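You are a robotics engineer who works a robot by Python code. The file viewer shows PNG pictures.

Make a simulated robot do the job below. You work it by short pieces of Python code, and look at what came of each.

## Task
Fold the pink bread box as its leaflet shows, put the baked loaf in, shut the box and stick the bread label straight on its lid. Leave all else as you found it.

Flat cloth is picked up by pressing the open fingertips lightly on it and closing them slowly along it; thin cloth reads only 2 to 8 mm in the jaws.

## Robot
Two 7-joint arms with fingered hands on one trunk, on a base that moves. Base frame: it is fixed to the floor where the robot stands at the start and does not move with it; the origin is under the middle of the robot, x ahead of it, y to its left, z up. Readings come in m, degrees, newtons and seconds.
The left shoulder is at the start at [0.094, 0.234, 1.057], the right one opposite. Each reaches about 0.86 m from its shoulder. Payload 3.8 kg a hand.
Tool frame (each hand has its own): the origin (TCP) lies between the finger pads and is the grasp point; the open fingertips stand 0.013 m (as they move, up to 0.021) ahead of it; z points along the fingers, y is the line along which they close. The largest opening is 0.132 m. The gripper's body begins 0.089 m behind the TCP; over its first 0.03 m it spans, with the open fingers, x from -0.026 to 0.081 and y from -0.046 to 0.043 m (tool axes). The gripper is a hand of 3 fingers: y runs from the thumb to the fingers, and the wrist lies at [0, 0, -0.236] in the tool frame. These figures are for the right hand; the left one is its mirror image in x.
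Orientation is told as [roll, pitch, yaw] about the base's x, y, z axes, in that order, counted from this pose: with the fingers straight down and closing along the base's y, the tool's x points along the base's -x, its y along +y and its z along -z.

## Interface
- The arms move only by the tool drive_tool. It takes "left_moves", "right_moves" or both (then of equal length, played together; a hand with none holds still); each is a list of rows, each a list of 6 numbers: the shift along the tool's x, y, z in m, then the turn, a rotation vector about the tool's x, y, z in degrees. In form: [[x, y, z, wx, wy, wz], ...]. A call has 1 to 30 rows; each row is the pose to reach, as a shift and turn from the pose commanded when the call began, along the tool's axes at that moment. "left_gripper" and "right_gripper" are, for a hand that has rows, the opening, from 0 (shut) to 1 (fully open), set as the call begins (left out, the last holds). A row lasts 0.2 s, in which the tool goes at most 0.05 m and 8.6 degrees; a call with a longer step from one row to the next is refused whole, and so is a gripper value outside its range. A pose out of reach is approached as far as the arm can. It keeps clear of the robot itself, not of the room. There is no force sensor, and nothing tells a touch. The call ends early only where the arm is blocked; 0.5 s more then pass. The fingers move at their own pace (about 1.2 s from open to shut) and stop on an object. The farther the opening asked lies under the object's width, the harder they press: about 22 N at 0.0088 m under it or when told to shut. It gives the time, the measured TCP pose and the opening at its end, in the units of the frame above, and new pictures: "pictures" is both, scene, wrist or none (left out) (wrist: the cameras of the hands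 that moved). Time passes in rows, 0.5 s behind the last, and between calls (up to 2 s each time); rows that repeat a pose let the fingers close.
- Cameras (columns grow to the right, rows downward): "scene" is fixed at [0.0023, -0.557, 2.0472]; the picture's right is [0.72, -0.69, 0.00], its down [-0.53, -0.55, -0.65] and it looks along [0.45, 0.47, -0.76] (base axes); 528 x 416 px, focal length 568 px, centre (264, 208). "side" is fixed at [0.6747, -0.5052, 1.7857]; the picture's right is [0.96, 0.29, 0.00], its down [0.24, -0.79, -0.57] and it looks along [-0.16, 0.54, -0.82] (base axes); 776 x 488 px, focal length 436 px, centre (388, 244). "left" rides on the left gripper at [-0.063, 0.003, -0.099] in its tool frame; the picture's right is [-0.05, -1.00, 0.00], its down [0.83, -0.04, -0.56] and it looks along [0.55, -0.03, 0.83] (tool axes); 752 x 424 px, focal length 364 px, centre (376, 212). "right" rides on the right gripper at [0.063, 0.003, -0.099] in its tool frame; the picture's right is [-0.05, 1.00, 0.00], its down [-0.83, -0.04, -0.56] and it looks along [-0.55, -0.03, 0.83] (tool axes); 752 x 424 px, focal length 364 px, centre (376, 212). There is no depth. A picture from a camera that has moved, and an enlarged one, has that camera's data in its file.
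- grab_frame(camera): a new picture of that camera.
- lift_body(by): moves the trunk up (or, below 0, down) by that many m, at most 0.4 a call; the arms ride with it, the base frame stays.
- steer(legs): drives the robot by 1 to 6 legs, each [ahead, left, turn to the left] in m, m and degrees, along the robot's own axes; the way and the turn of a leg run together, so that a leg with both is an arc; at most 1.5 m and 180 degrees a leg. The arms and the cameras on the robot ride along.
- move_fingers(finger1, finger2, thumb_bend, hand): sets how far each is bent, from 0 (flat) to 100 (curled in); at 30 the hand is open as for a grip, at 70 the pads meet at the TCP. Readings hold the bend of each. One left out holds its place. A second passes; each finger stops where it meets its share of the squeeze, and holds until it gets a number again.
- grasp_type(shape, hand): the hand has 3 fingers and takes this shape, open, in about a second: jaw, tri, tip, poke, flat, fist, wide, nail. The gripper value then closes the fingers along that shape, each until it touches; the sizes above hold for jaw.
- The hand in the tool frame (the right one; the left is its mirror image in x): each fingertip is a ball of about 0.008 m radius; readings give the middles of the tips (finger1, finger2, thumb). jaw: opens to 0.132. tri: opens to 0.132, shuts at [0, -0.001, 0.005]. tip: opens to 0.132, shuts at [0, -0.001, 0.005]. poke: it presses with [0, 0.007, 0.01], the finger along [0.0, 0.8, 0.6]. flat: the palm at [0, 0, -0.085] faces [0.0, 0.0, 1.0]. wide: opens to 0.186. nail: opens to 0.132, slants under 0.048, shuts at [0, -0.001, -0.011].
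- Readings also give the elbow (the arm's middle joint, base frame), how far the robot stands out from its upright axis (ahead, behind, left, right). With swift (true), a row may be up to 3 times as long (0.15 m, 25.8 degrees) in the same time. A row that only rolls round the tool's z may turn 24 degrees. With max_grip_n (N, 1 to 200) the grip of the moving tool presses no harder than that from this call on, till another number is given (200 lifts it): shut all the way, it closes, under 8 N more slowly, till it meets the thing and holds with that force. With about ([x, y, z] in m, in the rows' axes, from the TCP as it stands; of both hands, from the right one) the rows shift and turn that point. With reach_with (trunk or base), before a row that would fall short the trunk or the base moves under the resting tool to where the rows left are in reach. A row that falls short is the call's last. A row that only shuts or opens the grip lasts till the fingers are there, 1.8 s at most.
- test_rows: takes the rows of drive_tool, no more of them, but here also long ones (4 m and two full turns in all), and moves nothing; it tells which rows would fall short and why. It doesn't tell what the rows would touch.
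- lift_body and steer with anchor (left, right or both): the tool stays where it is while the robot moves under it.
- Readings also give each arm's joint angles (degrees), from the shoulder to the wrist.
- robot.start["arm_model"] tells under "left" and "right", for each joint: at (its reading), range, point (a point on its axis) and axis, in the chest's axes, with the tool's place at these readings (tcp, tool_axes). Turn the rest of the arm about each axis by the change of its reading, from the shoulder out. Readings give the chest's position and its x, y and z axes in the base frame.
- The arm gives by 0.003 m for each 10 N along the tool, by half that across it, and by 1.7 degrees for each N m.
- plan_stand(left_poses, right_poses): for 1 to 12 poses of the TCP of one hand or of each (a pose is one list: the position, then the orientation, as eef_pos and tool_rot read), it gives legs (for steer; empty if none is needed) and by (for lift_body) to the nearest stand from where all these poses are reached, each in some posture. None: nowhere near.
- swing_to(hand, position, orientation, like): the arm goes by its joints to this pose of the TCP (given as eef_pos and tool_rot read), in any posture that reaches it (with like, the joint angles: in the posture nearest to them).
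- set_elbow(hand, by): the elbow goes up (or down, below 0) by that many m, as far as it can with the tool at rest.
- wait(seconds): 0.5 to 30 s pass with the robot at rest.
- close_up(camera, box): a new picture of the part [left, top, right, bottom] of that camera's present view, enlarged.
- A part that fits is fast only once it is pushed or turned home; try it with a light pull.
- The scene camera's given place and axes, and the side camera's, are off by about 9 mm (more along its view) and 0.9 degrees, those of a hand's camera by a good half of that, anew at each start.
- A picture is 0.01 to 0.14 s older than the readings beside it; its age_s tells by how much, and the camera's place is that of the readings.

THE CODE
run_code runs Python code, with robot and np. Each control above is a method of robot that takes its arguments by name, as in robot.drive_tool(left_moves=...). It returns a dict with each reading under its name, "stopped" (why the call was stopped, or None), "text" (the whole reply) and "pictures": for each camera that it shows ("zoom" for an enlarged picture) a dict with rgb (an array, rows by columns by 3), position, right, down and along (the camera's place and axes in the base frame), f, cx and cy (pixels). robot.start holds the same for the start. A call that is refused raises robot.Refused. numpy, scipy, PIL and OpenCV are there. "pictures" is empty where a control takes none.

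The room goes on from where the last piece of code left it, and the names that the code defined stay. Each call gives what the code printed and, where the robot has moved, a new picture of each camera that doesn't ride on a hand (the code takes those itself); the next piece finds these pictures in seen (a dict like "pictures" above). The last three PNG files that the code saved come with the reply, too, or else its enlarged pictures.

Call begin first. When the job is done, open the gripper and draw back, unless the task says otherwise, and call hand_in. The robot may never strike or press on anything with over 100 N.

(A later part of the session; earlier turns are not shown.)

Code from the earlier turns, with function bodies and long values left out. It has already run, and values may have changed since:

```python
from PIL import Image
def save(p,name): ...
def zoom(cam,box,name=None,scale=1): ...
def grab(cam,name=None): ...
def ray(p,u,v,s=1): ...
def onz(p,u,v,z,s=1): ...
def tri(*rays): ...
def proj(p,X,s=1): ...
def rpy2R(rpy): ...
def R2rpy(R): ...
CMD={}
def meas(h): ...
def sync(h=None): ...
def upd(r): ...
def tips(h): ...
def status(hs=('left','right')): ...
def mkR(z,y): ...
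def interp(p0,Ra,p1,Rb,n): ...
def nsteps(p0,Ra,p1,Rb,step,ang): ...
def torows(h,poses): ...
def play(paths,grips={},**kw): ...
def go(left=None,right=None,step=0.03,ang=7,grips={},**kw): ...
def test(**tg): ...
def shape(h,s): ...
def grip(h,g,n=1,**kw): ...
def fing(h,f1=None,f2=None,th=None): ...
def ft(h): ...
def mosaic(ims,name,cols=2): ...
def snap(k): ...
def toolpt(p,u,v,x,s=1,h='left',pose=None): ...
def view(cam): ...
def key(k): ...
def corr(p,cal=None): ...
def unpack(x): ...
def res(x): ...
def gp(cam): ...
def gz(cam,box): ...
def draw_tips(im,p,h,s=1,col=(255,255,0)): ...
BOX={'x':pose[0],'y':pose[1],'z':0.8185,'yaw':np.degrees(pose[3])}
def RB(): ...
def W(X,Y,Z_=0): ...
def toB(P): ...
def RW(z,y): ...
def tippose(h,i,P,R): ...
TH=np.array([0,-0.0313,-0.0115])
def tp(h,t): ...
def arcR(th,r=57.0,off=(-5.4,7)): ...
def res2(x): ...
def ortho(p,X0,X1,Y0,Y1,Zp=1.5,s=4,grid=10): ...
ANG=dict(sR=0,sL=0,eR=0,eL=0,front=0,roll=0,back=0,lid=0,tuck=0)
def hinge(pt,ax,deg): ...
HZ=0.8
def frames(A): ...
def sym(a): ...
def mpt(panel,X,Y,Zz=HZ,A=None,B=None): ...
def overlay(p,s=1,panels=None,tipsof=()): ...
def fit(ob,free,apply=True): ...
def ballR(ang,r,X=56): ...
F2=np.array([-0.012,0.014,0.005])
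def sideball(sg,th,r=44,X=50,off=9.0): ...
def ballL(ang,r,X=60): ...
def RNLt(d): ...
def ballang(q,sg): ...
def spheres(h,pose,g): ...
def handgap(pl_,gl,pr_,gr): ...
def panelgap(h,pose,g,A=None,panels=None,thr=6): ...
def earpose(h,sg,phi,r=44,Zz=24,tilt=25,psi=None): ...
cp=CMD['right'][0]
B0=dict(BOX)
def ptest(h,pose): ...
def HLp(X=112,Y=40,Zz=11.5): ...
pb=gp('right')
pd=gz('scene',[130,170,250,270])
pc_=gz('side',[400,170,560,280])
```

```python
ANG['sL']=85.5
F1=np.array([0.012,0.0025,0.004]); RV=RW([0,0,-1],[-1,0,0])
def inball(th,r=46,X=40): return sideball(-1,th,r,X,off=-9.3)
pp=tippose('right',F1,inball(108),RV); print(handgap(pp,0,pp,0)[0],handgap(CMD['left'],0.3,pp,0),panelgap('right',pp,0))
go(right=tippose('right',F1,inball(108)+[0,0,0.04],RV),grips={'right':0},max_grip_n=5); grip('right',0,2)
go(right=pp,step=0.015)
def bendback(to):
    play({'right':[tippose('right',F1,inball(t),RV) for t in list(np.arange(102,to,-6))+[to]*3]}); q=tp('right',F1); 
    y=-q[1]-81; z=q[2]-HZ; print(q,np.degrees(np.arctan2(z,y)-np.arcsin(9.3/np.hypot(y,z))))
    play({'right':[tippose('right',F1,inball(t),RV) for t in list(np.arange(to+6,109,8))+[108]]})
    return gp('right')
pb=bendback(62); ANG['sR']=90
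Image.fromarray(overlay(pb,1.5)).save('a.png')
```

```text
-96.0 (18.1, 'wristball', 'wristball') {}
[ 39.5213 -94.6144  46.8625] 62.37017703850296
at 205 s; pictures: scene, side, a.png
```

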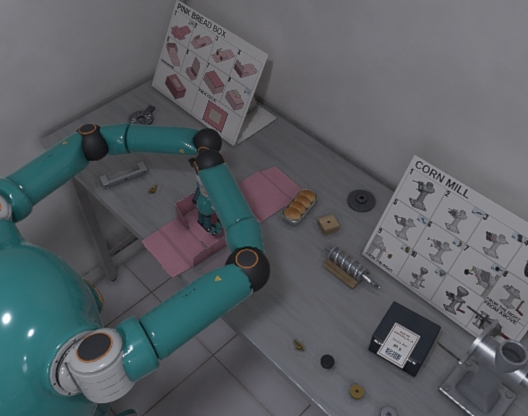

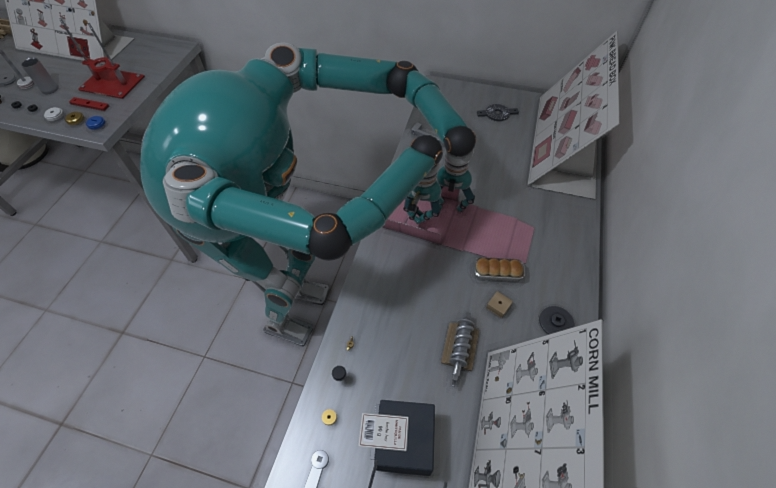

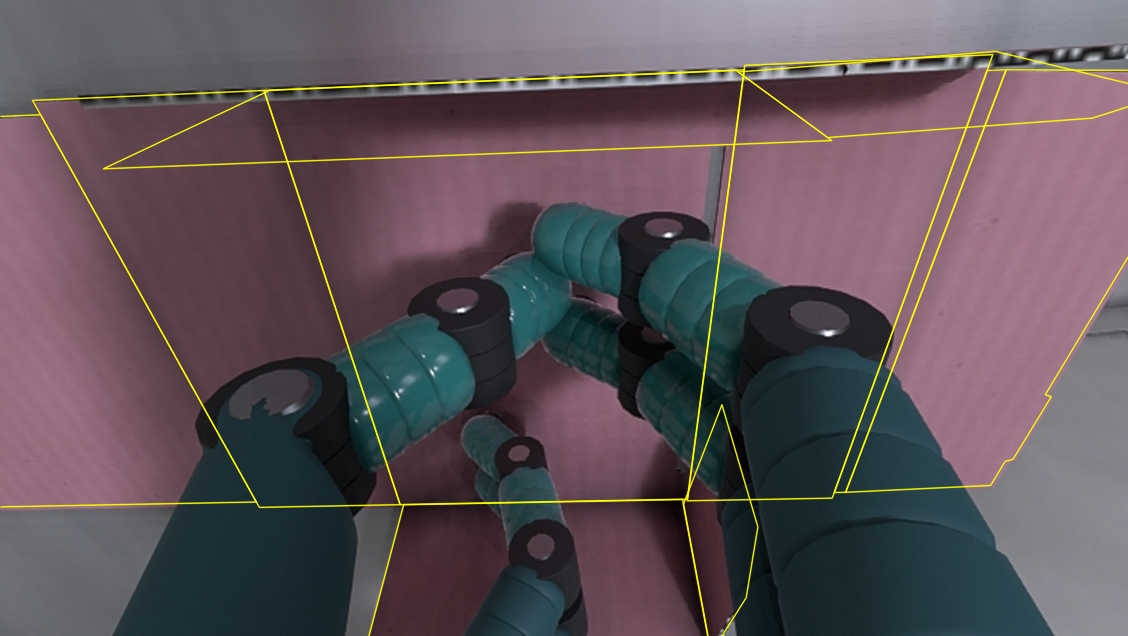

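```python
fit([(pb,('sR',113,-139.6),(79/1.5,100/1.5)),(pb,('sR',-2,-139.6),(845/1.5,70/1.5))],['sR'],apply=False)
go(right=(CMD['right'][0]+[0,0,0.05],None),step=0.015)
go(right=(W(20,-110,130),RW([0,0.1,-1],[-1,0,0])),grips={'right':1.0},max_grip_n=200)
pb=gp('right'); pd=gz('scene',[130,170,250,270]); pc_=gz('side',[380,190,470,260])
ANG['sR']=83
mosaic([overlay(pb),overlay(pd),overlay(pc_),overlay(gp('left'))],'a.png')
```

```text
{'sR': 80.2} res mm [-0.8  0.4  0.1 -0.1]
at 207 s; pictures: scene, side, a.png
```

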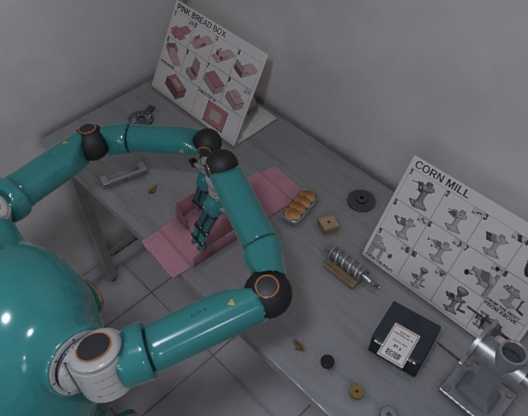

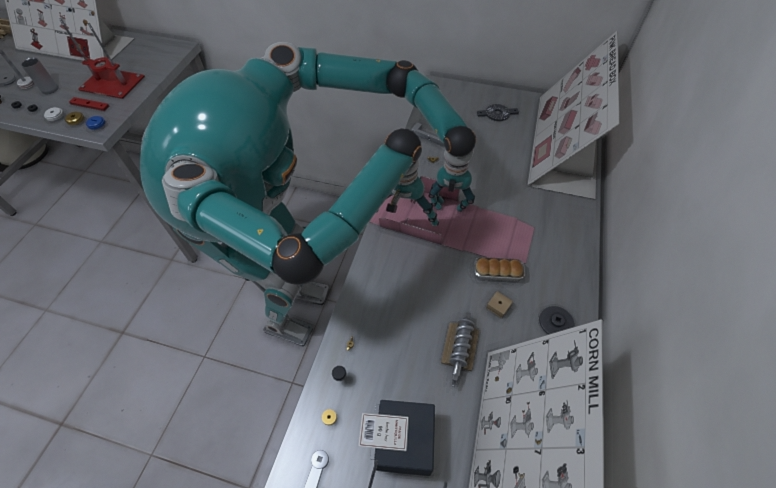

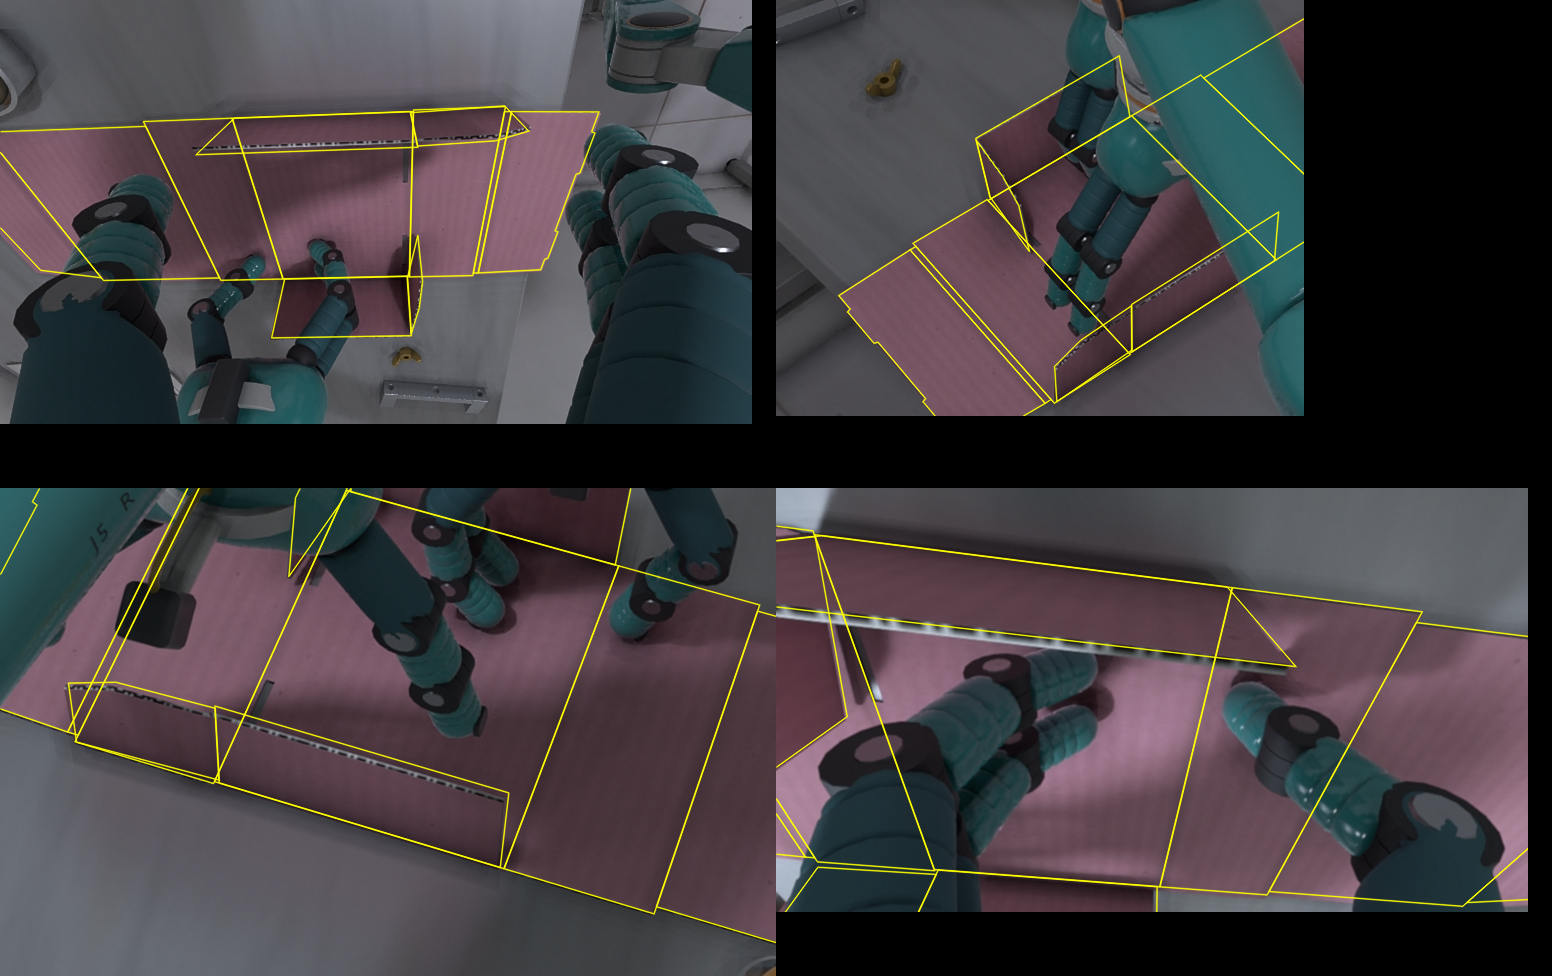

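```python
a=np.radians(25); RP=RW([0,np.sin(a),-np.cos(a)],[-1,0,0])
go(right=tippose('right',F2,W(45,-135,85),RP),grips={'right':0.1}); grip('right',0.1,3)
go(right=tippose('right',F2,sideball(-1,68,X=45),RP),step=0.015)
print(handgap(CMD['left'],0.3,tippose('right',F2,sideball(-1,130,X=45),RP),0.1))
def overR(to):
    play({'right':[tippose('right',F2,sideball(-1,t,X=45),RP) for t in list(np.arange(74,to,6))+[to]*5]}); q=tp('right',F2); print(q,ballang(q,-1))
    play({'right':[tippose('right',F2,sideball(-1,t,X=45),RP) for t in list(np.arange(to-7,68,-8))+[68]]})
overR(127)
ANG['sR']=88
pb=gp('right'); pd=gz('scene',[150,200,240,275]); 
mosaic([overlay(pb),overlay(pd),pb['rgb'],pd['rgb']],'a.png')
```

```text
(73.0, 'f21', 'f20')
[ 45.4538 -63.5429  41.2172] 125.15639558162088
at 216 s; pictures: scene, side, a.png
```

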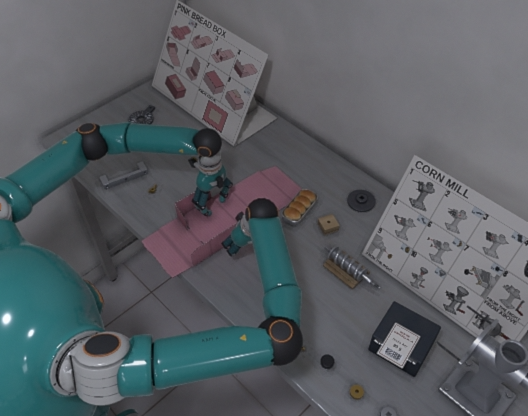

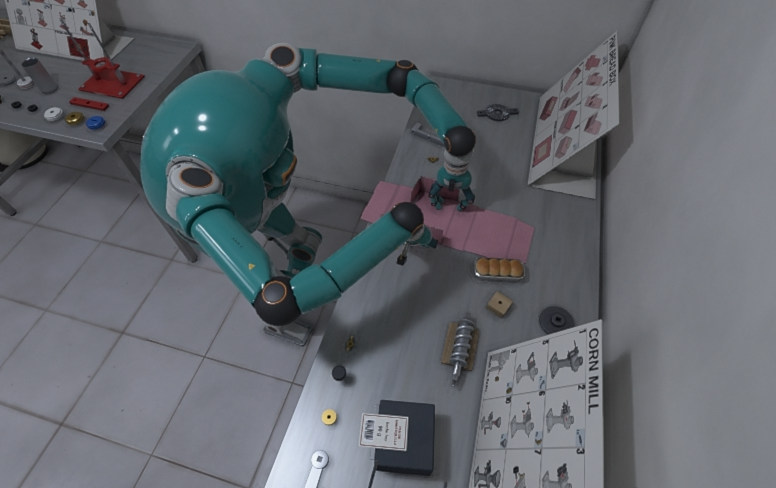

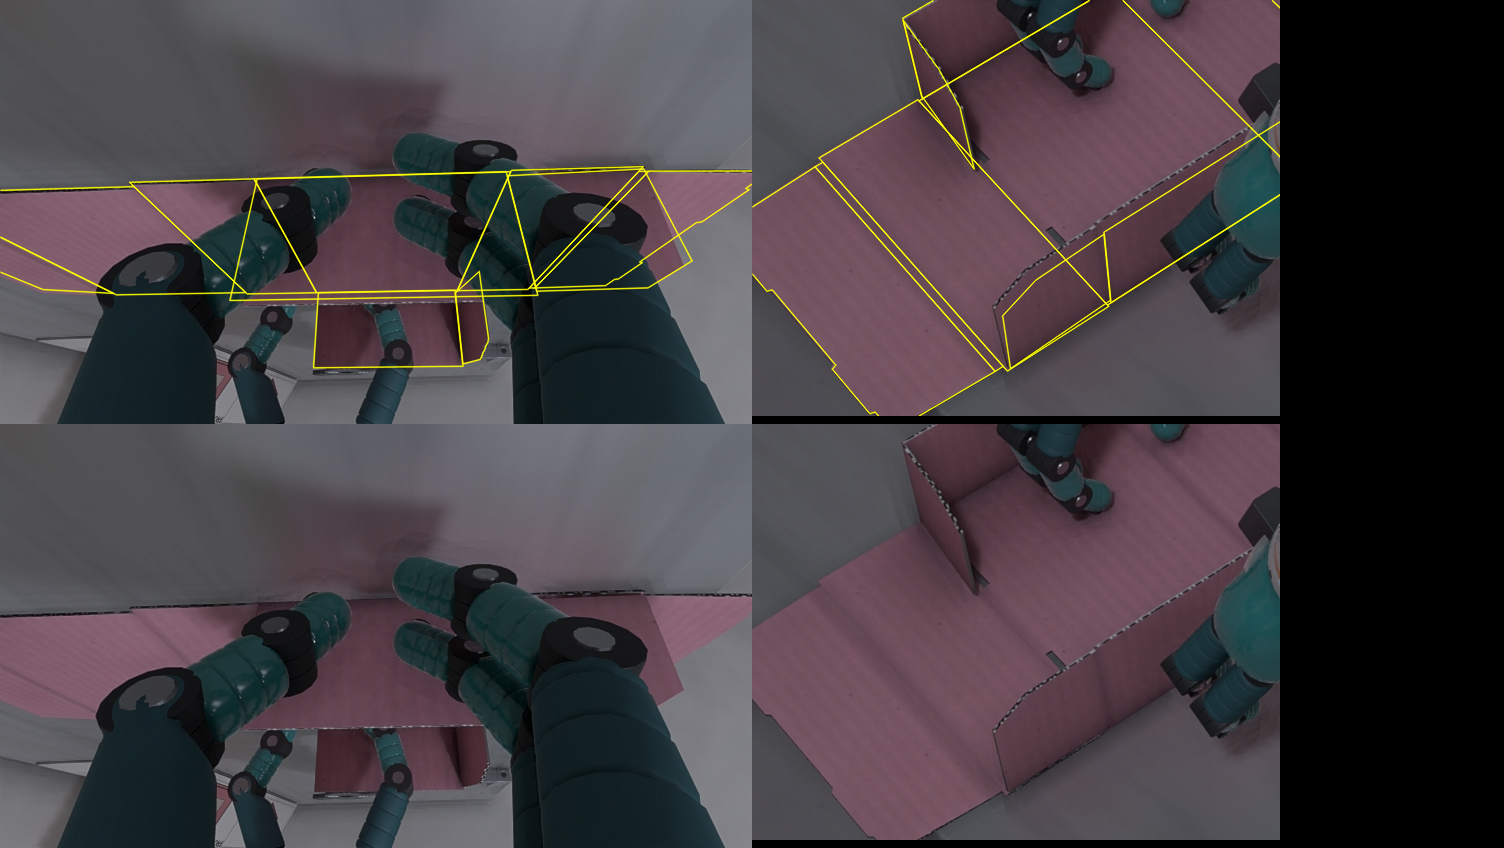

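```python
fit([(pd,('eR',-61.3,-128),(993-752,731-424)),(pd,('sR',-2,-139.6,113,-139.6),(1150-752,614-424))],['sR'])
go(right=tippose('right',F2,W(45,-125,95),RP))
go(right=tippose('right',F1,inball(108)+[0,0,0.045],RV),grips={'right':0},max_grip_n=5)
go(right=pp,step=0.015)
pb=bendback(71); ANG['sR']=88
pd=gz('scene',[150,200,240,275]); mosaic([overlay(pb),overlay(pd)],'a.png')
```

```text
{'sR': 95.3} res mm [ 1.1  0.2 -0.7]
[ 40.4282 -86.2351  47.2791] 72.10496728443226
at 223 s; pictures: scene, side, a.png
```

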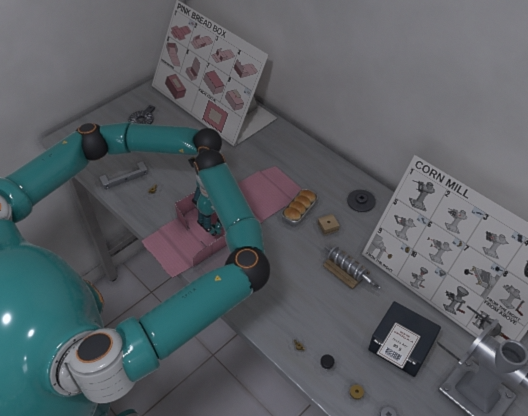

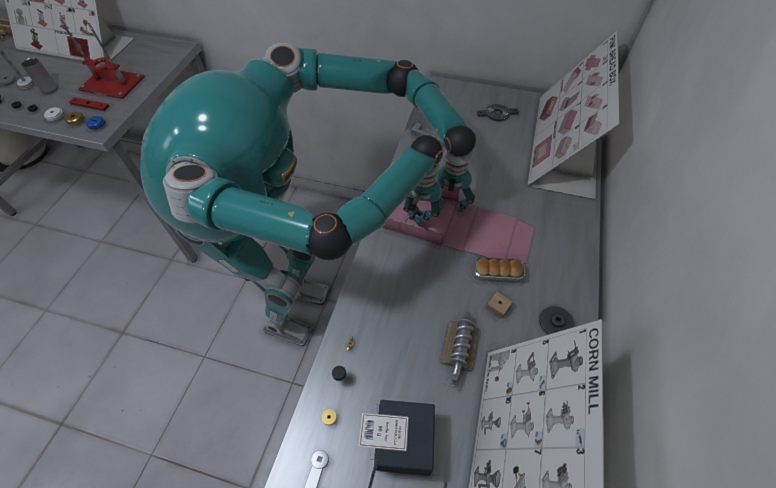

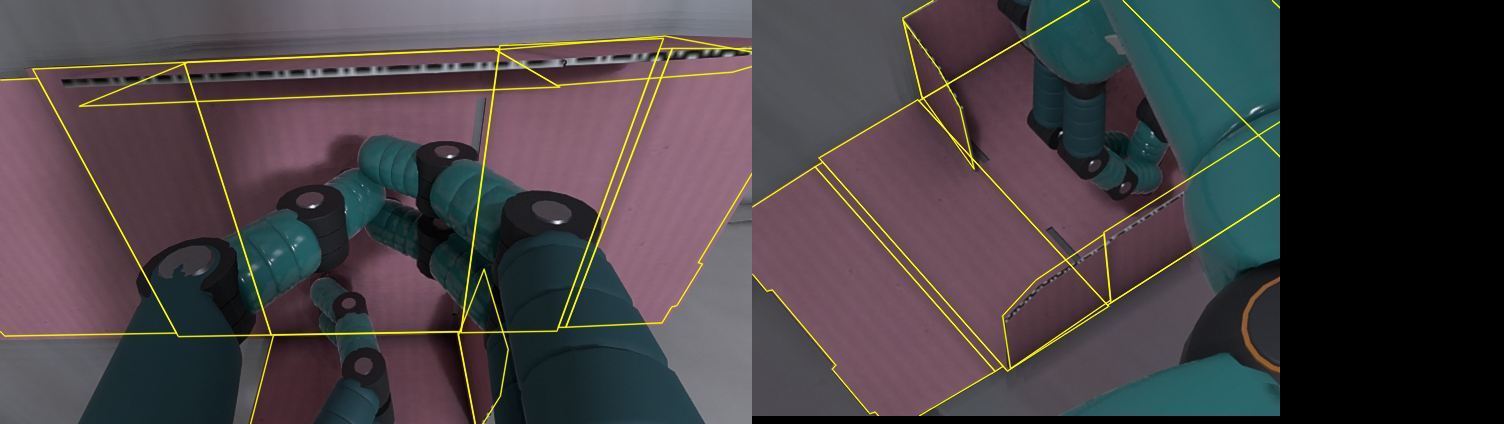

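```python
ANG['sR']=83.5
go(right=(CMD['right'][0]+[0,0,0.05],None),step=0.015)
def eR(phi): return earpose('right',-1,phi,r=46,Zz=20,tilt=18,psi=np.clip(phi,0,110))
for phi in [-22,0,60,124]: print(handgap(CMD['left'],0.3,eR(phi),0),panelgap('right',eR(phi),0,dict(ANG,eR=max(0,phi))))
p0=eR(-22); go(right=(p0[0]+[0,0,0.075],p0[1])); go(right=p0,step=0.02)
play({'right':[eR(phi) for phi in range(-18,40,4)]})
ANG['eR']=38; ims=[overlay(gp('right')),overlay(gp('left')),overlay(gz('scene',[130,170,250,270])),overlay(gz('side',[400,170,560,280]))]; status()
mosaic(ims,'a.png')
```

```text
(149.8, 'f21', 'f20') {'table': (4.1, 'f10')}
(137.4, 'f22', 'th2') {'eR': (-2.5, 'f20'), 'table': (4.1, 'f10')}
(97.3, 'f22', 'f21') {'front': (2.5, 'f10'), 'eR': (-1.3, 'f20'), 'table': (4.1, 'f10')}
(24.6, 'f22', 'f22') {'base': (2.6, 'f10'), 'front': (2.5, 'f10'), 'eL': (5.5, 'f12'), 'eR': (0.7, 'f20'), 'table': (4.1, 'f10')}
left [0.6006 0.2942 0.8356] [0.2, 0.0, 89.8] err mm [-1.4 -0.8  3.6] deg 0.3 gap 0.0402 [58.0, 58.0, 57.0] q [104.7, 41.3, -65.3, 72.5, -96.3, 93.9, 53.1]
right [0.4447 0.1893 0.8425] [0.0, -18.1, 47.7] err mm [0.3 1.1 1.9] deg 0.2 gap 0.0002 [72.0, 72.0, 70.0] q [100.1, 50.7, -66.7, 121.9, 73.2, -80.7, -44.8]
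at 231 s; pictures: scene, side, a.png
```

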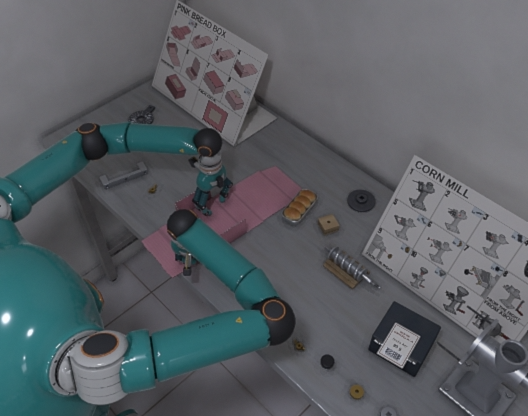

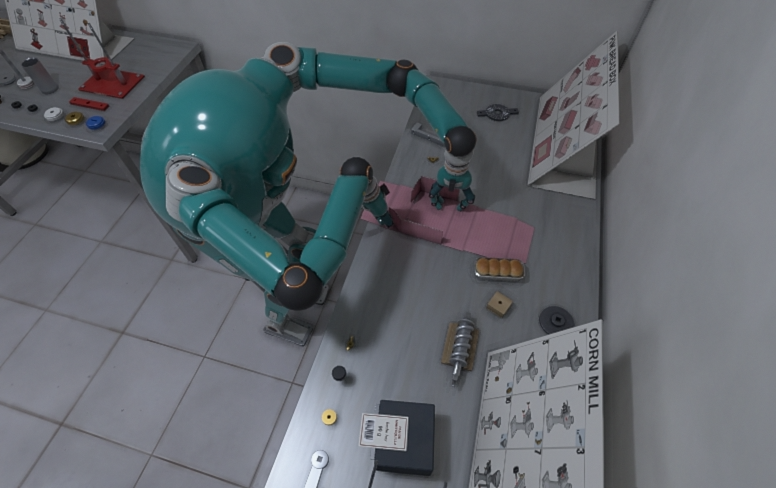

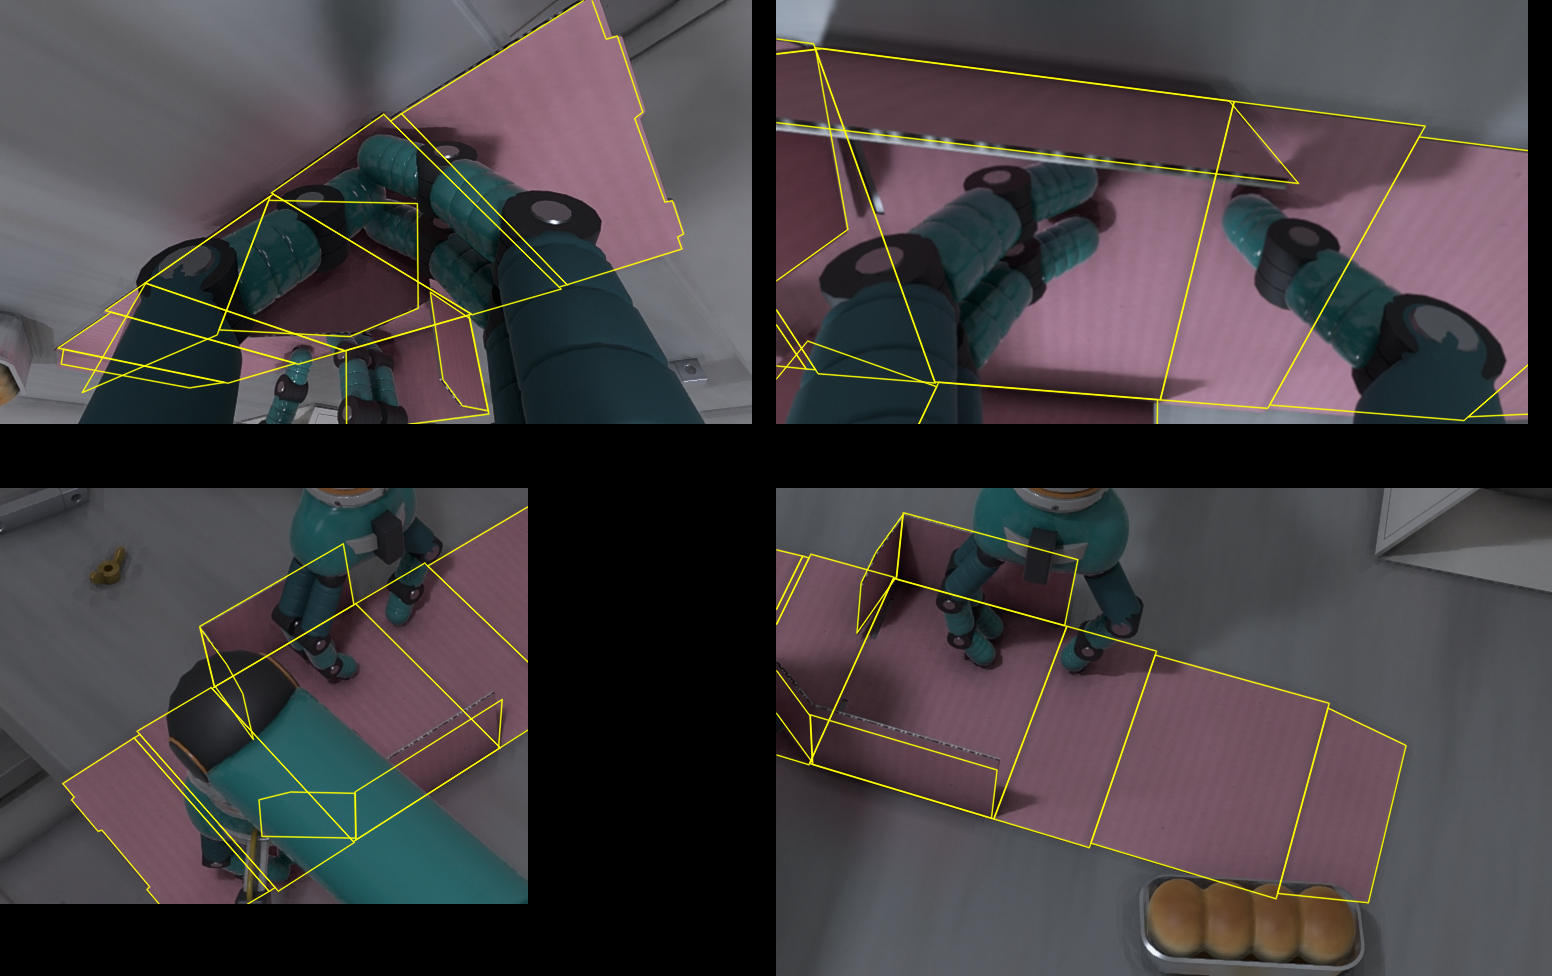

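```python
play({'right':[eR(phi) for phi in list(range(43,121,5))+[123]*4]}); status(['right'])
ANG['eR']=123; ims=[overlay(gp('right')),overlay(gz('side',[380,170,480,260]))]
play({'right':[eR(phi) for phi in range(116,60,-7)]})
go(right=(CMD['right'][0]+[-0.01,0,0.05],None),step=0.02)
go(right=(W(-10,-90,140),RW([0,0.15,-1],[-1,0,0])),grips={'right':1.0},max_grip_n=200)
ANG['eR']=84; ANG['sR']=86
pb=gp('right'); pc_=gz('side',[380,170,480,260]); pd=gz('scene',[130,170,250,270])
mosaic(ims+[overlay(pb),overlay(pc_),overlay(pd)],'a.png'); save(pb,'b.png')
```

```text
right [0.4993 0.2186 0.8413] [0.1, -18.2, -24.3] err mm [ 0.1 -1.5  0.7] deg 0.3 gap 0.0002 [72.0, 72.0, 70.0] q [108.7, 31.2, -71.5, 99.5, 69.1, -99.8, 23.7]
at 241 s; pictures: scene, side, a.png, b.png
```

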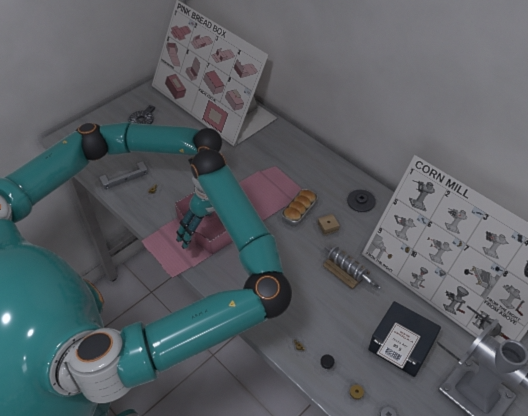

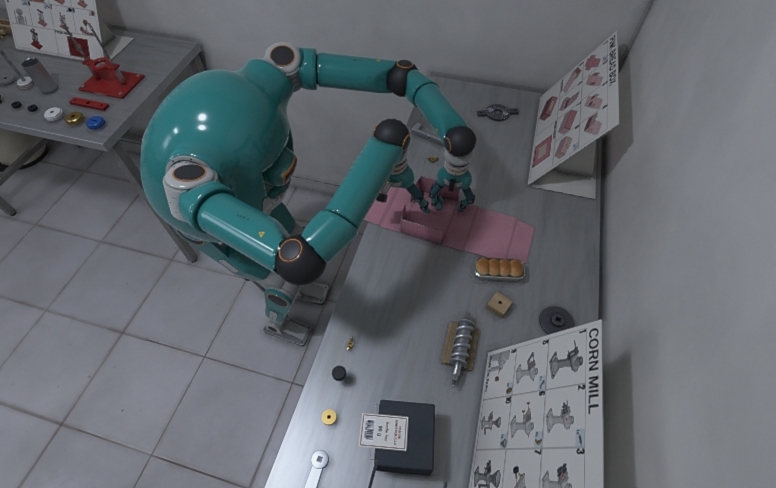

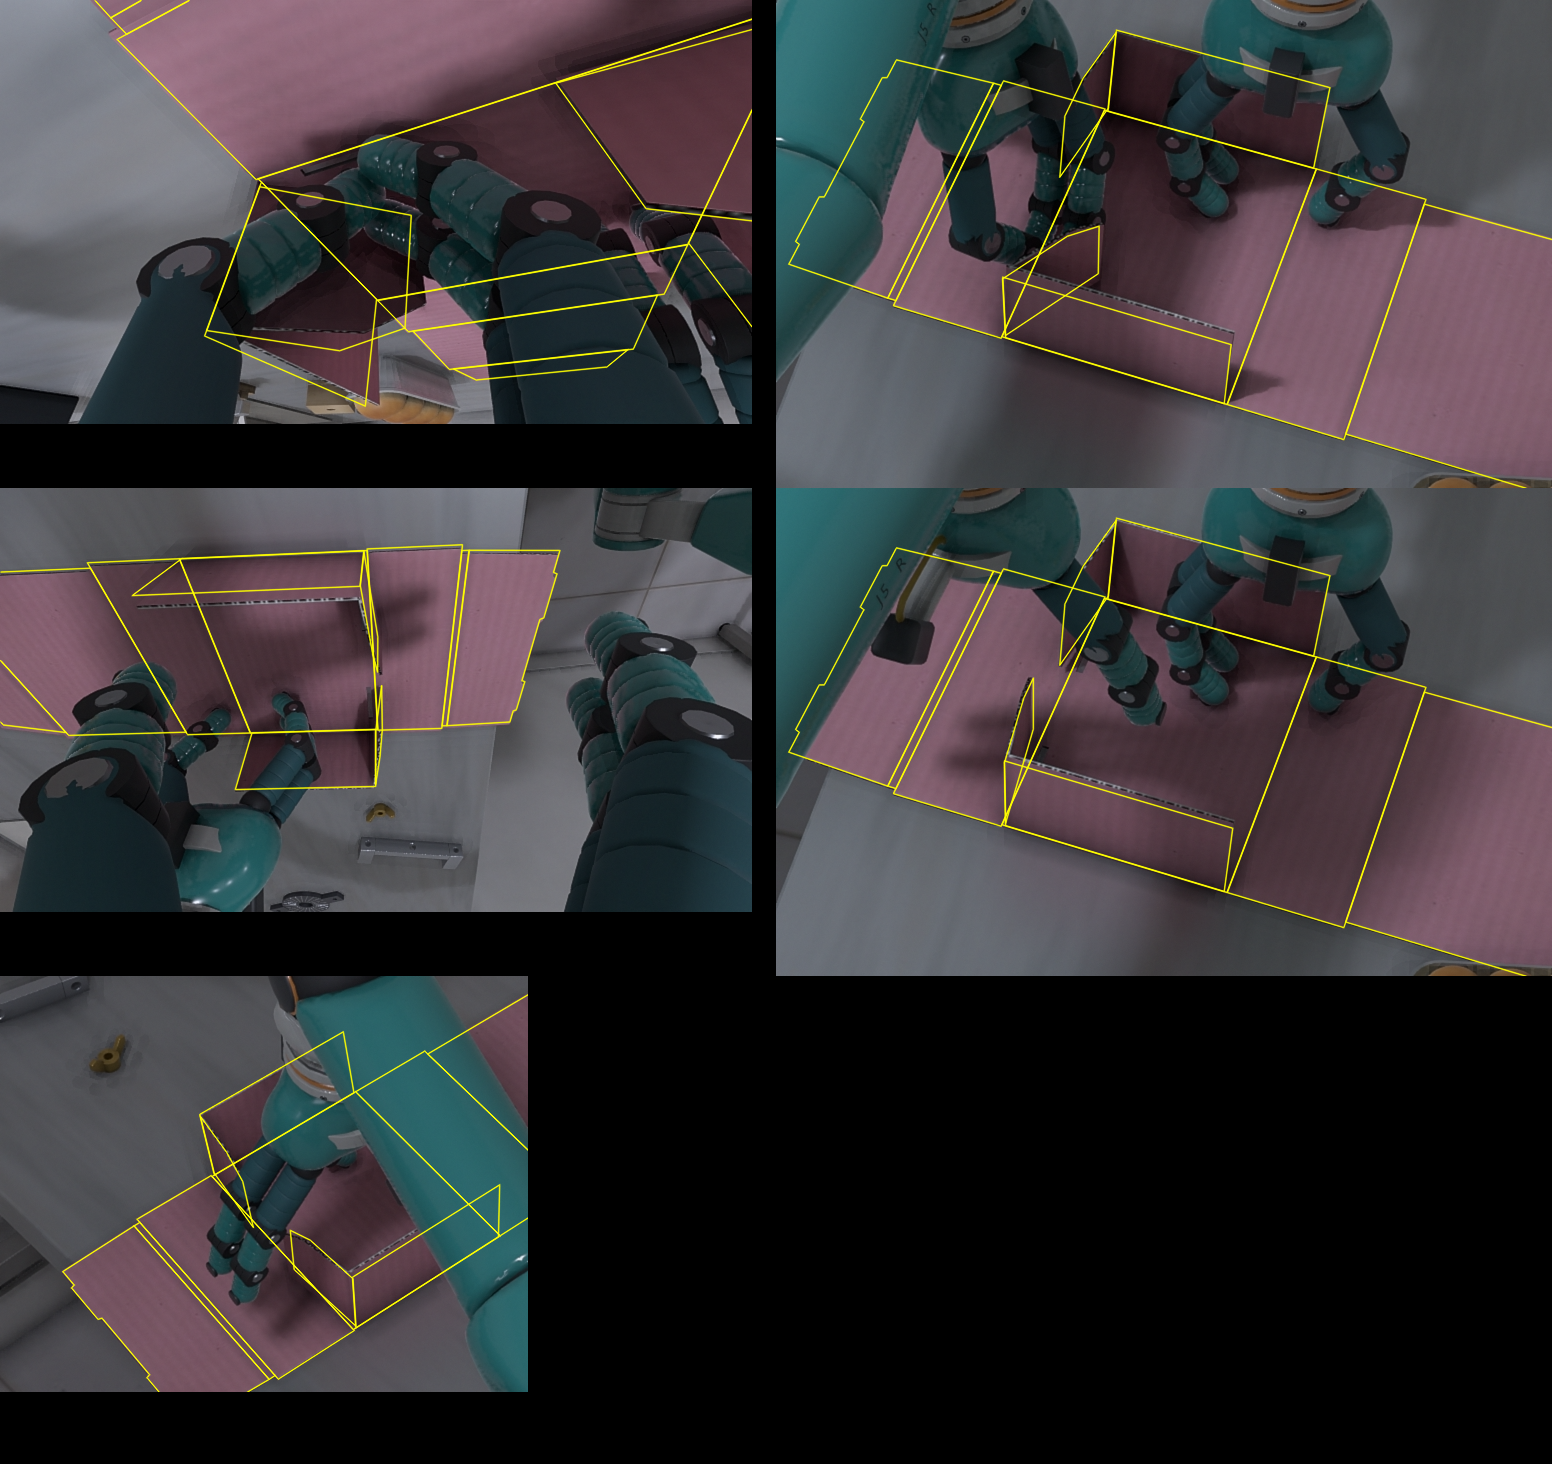

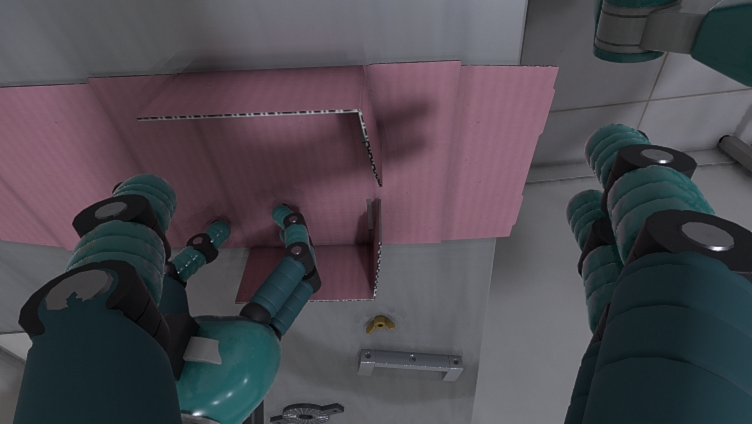

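```python
fit([(pb,('roll',-123,-76),(558,67)),(pb,('back',174,-81),(88,77)),(pb,('sR',113,-139.6),(137,119)),(pb,('sR',-2,-139.6),(360,111)),(pb,('eR',-61.3,-128),(381,186)),(pb,('sL',113,139.6),(235,302)),(pb,('sL',-2,139.6),(375,299)),(pb,('eL',-61.3,83.3),(379,199)),(pb,('roll',-123,76),(510,237))],['x','y','yaw','sL','sR','eL','eR'])
def HL2(Zz=11.0): return (W(144,40,Zz),RW([0,0,-1],[-1,0,0]))
go(right=(W(-40,-120,150),None))
cp=CMD['left'][0]; go(left=(cp+[0,0,0.02],None),step=0.005)
go(left=HL2(32),step=0.008,grips={'left':0.7}); grip('left',0.7,2); go(left=HL2(),step=0.005); status(['left']); print(toB(tips('left')))
def RF(tl): t=np.radians(tl); return RW([np.sin(t),0,-np.cos(t)],[1,0,0])
def rollball(al,be,Xf=-113,Y=-45,off=9.3): return mpt('roll',Xf,Y,HZ-off,A=dict(ANG,front=al,roll=be))
def stA(al,be): return tippose('right',TH,rollball(al,be),RF(25))
path=[(0,0),(15,4),(30,9),(60,18),(90,27),(90,50),(90,70)]
for al,be in path: print(al,be,toB(rollball(al,be)),handgap(CMD['left'],0.7,stA(al,be),'nail'),panelgap('right',stA(al,be),'nail',dict(ANG,front=al,roll=be)))
test(right=[tippose('right',TH,W(-140,-45,60),RF(25)),tippose('right',TH,W(-140,-45,-12),RF(25))]+[stA(*a) for a in path])
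Image.fromarray(overlay(gz('side',[350,170,560,300]))).save('a.png')
```

```text
{'x': 499.6, 'y': 257.8, 'yaw': -4.3, 'sL': 86.4, 'sR': 90.3, 'eL': 84.5, 'eR': 81.7} res mm [ 0.3 -0.3  0.4  0.3  0.3 -0.   0.3 -0.2  0.1  0.4 -0.1  0.3 -0.1  0.3  0.  -0.4 -1.2 -1. ]
left [0.6456 0.2876 0.8362] [0.1, 0.2, 85.6] err mm [-0.6  0.6  4.7] deg 0.3 gap 0.0898 [42.0, 42.0, 43.0] q [108.0, 33.9, -66.3, 53.8, -96.9, 92.5, 38.4]
[[ 90.0911  53.2667   9.7491]
 [ 89.8365  28.7709  10.835 ]
 [198.5656  40.922   11.2019]]
0 0 [-113.   -45.    -8.5] (121.4, 'f21', 'f11') {'roll': (-0.1, 'th0')}
15 4 [-111.3317  -45.       23.4394] (122.0, 'f22', 'f11') {'roll': (-0.2, 'th0')}
30 9 [-99.9724 -45.      54.3201] (116.9, 'f22', 'f11') {'roll': (-0.3, 'th0')}
60 18 [-53.5234 -45.      98.7248] (91.8, 'body', 'f11') {'roll': (-0.3, 'th0')}
90 27 [  9.6477 -45.     108.8841] (48.2, 'body', 'f11') {'roll': (-0.2, 'th0')}
90 50 [ 27.1619 -45.     100.0708] (38.9, 'dummy', 'f11') {'roll': (-0.1, 'th0')}
90 70 [ 38.6262 -45.      87.4583] (30.3, 'dummy', 'f11') {'roll': (0.0, 'th0')}
every row is in reach
right fingertips at the last pose, as now bent (base frame): [[0.638, 0.214, 0.938], [0.636, 0.19, 0.938], [0.502, 0.212, 0.876]]
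at 246 s; pictures: scene, side, a.png
```

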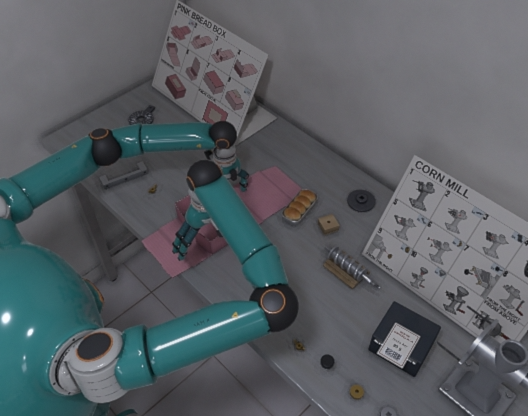

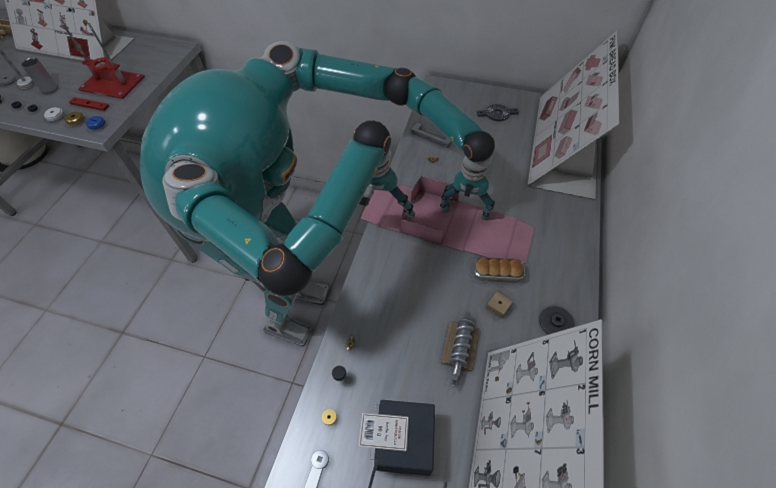

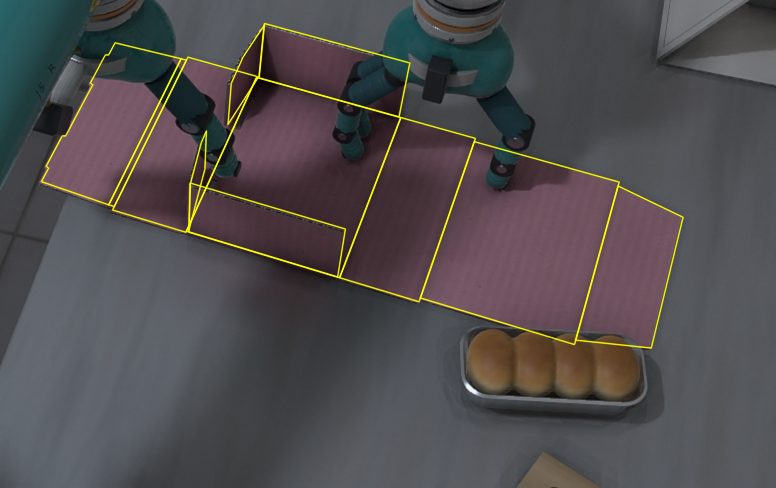

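```python
shape('right','nail')
go(right=tippose('right',TH,W(-142,-45,110),RF(30)),grips={'right':0.33}); ft('right'); status(['right'])
go(right=tippose('right',TH,W(-142,-45,20),RF(30)),step=0.02)
go(right=tippose('right',TH,W(-142,-45,-11.5),RF(30)),step=0.008)
go(right=tippose('right',TH,W(-116,-45,-11.5),RF(30)),step=0.005); print(toB(tips('right')))
ims=[overlay(gp('right'))]
def stA(al,be,tl=30): return tippose('right',TH,rollball(al,be,Xf=-116+min(al,15)/15*5),RF(tl))
play({'right':[stA(al,0.3*al) for al in range(3,34,3)]}); print(toB(tips('right')))
ANG.update(front=33,roll=10); ims+=[overlay(gp('right')),overlay(gz('side',[350,150,490,260])),overlay(gp('left'))]
mosaic(ims,'a.png'); status()
```

```text
nail 0.0411 [61.0, 61.0, 42.0] [[11.8, 29.5, -10.7], [-11.9, 29.3, -11.1], [-0.3, -31.1, -11.2]]
right [0.3875 0.2207 0.9368] [30.1, 0.1, -94.7] err mm [ 0.1 -0.4  0.6] deg 0.5 gap 0.0411 [61.0, 61.0, 42.0] q [121.0, 32.2, -68.7, 128.6, 75.3, -109.0, 123.2]
[[ -62.554   -32.7672   17.5311]
 [ -62.9409  -56.4665   17.8182]
 [-115.2397  -44.8901  -12.4068]]
[[-41.0898 -34.1736  87.8311]
 [-41.4767 -57.8729  88.1182]
 [-93.7755 -46.2966  57.8932]]
left [0.6458 0.2869 0.8341] [0.3, -0.1, 85.4] err mm [-0.4 -0.1  2.6] deg 0.5 gap 0.0907 [42.0, 42.0, 43.0] q [108.3, 33.5, -66.7, 53.2, -96.8, 92.7, 38.2]
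right [0.4351 0.2165 0.8843] [30.1, -0.1, -94.3] err mm [ 1.  -1.1 -0.5] deg 0.1 gap 0.0426 [61.0, 61.0, 42.0] q [124.3, 36.5, -84.5, 123.7, 69.3, -92.6, 119.5]
at 259 s; pictures: scene, side, a.png
```

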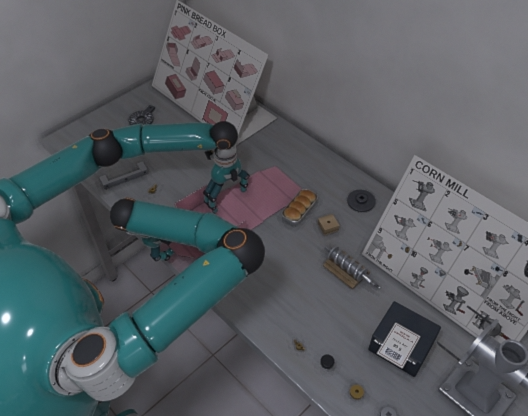

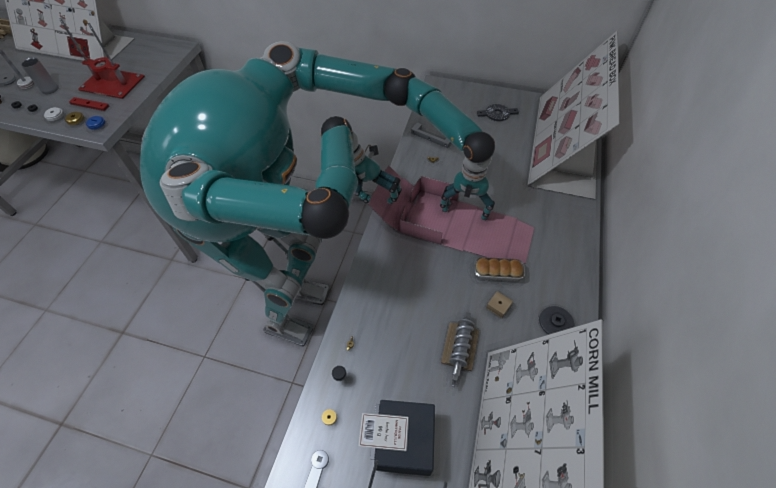

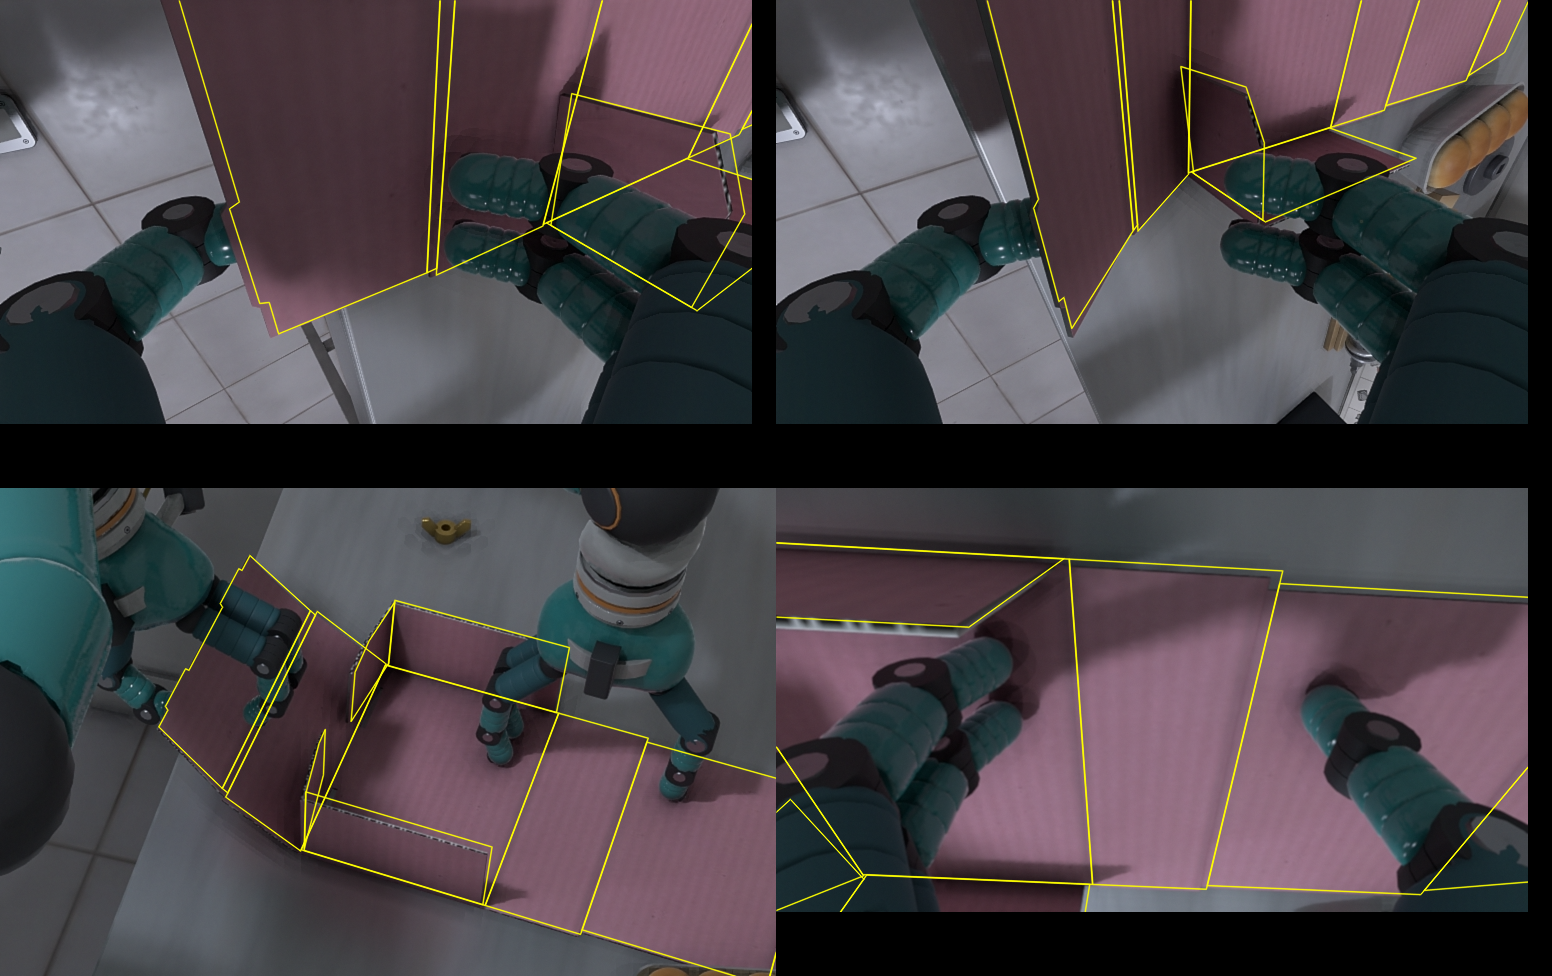

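```python
ims=[]
play({'right':[stA(al,0.3*al) for al in range(36,64,3)]})
ANG.update(front=63,roll=19); ims+=[overlay(gp('right')),overlay(gz('side',[360,150,490,260]))]
play({'right':[stA(al,0.3*al) for al in range(66,88,3)]})
ANG.update(front=87,roll=26); ims+=[overlay(gp('right')),overlay(gz('side',[360,150,490,260]))]
mosaic(ims,'a.png'); status()
```

```text
left [0.6457 0.2869 0.8341] [0.3, -0.1, 85.5] err mm [-0.5 -0.1  2.6] deg 0.4 gap 0.0907 [42.0, 42.0, 43.0] q [108.3, 33.5, -66.7, 53.2, -96.8, 92.7, 38.2]
right [0.532  0.2092 0.9339] [30.0, -0.1, -94.4] err mm [ 0.6 -1.1 -0.1] deg 0.2 gap 0.0464 [61.0, 61.0, 44.0] q [125.3, 41.4, -80.7, 107.5, 72.3, -88.6, 98.7]
at 264 s; pictures: scene, side, a.png
```

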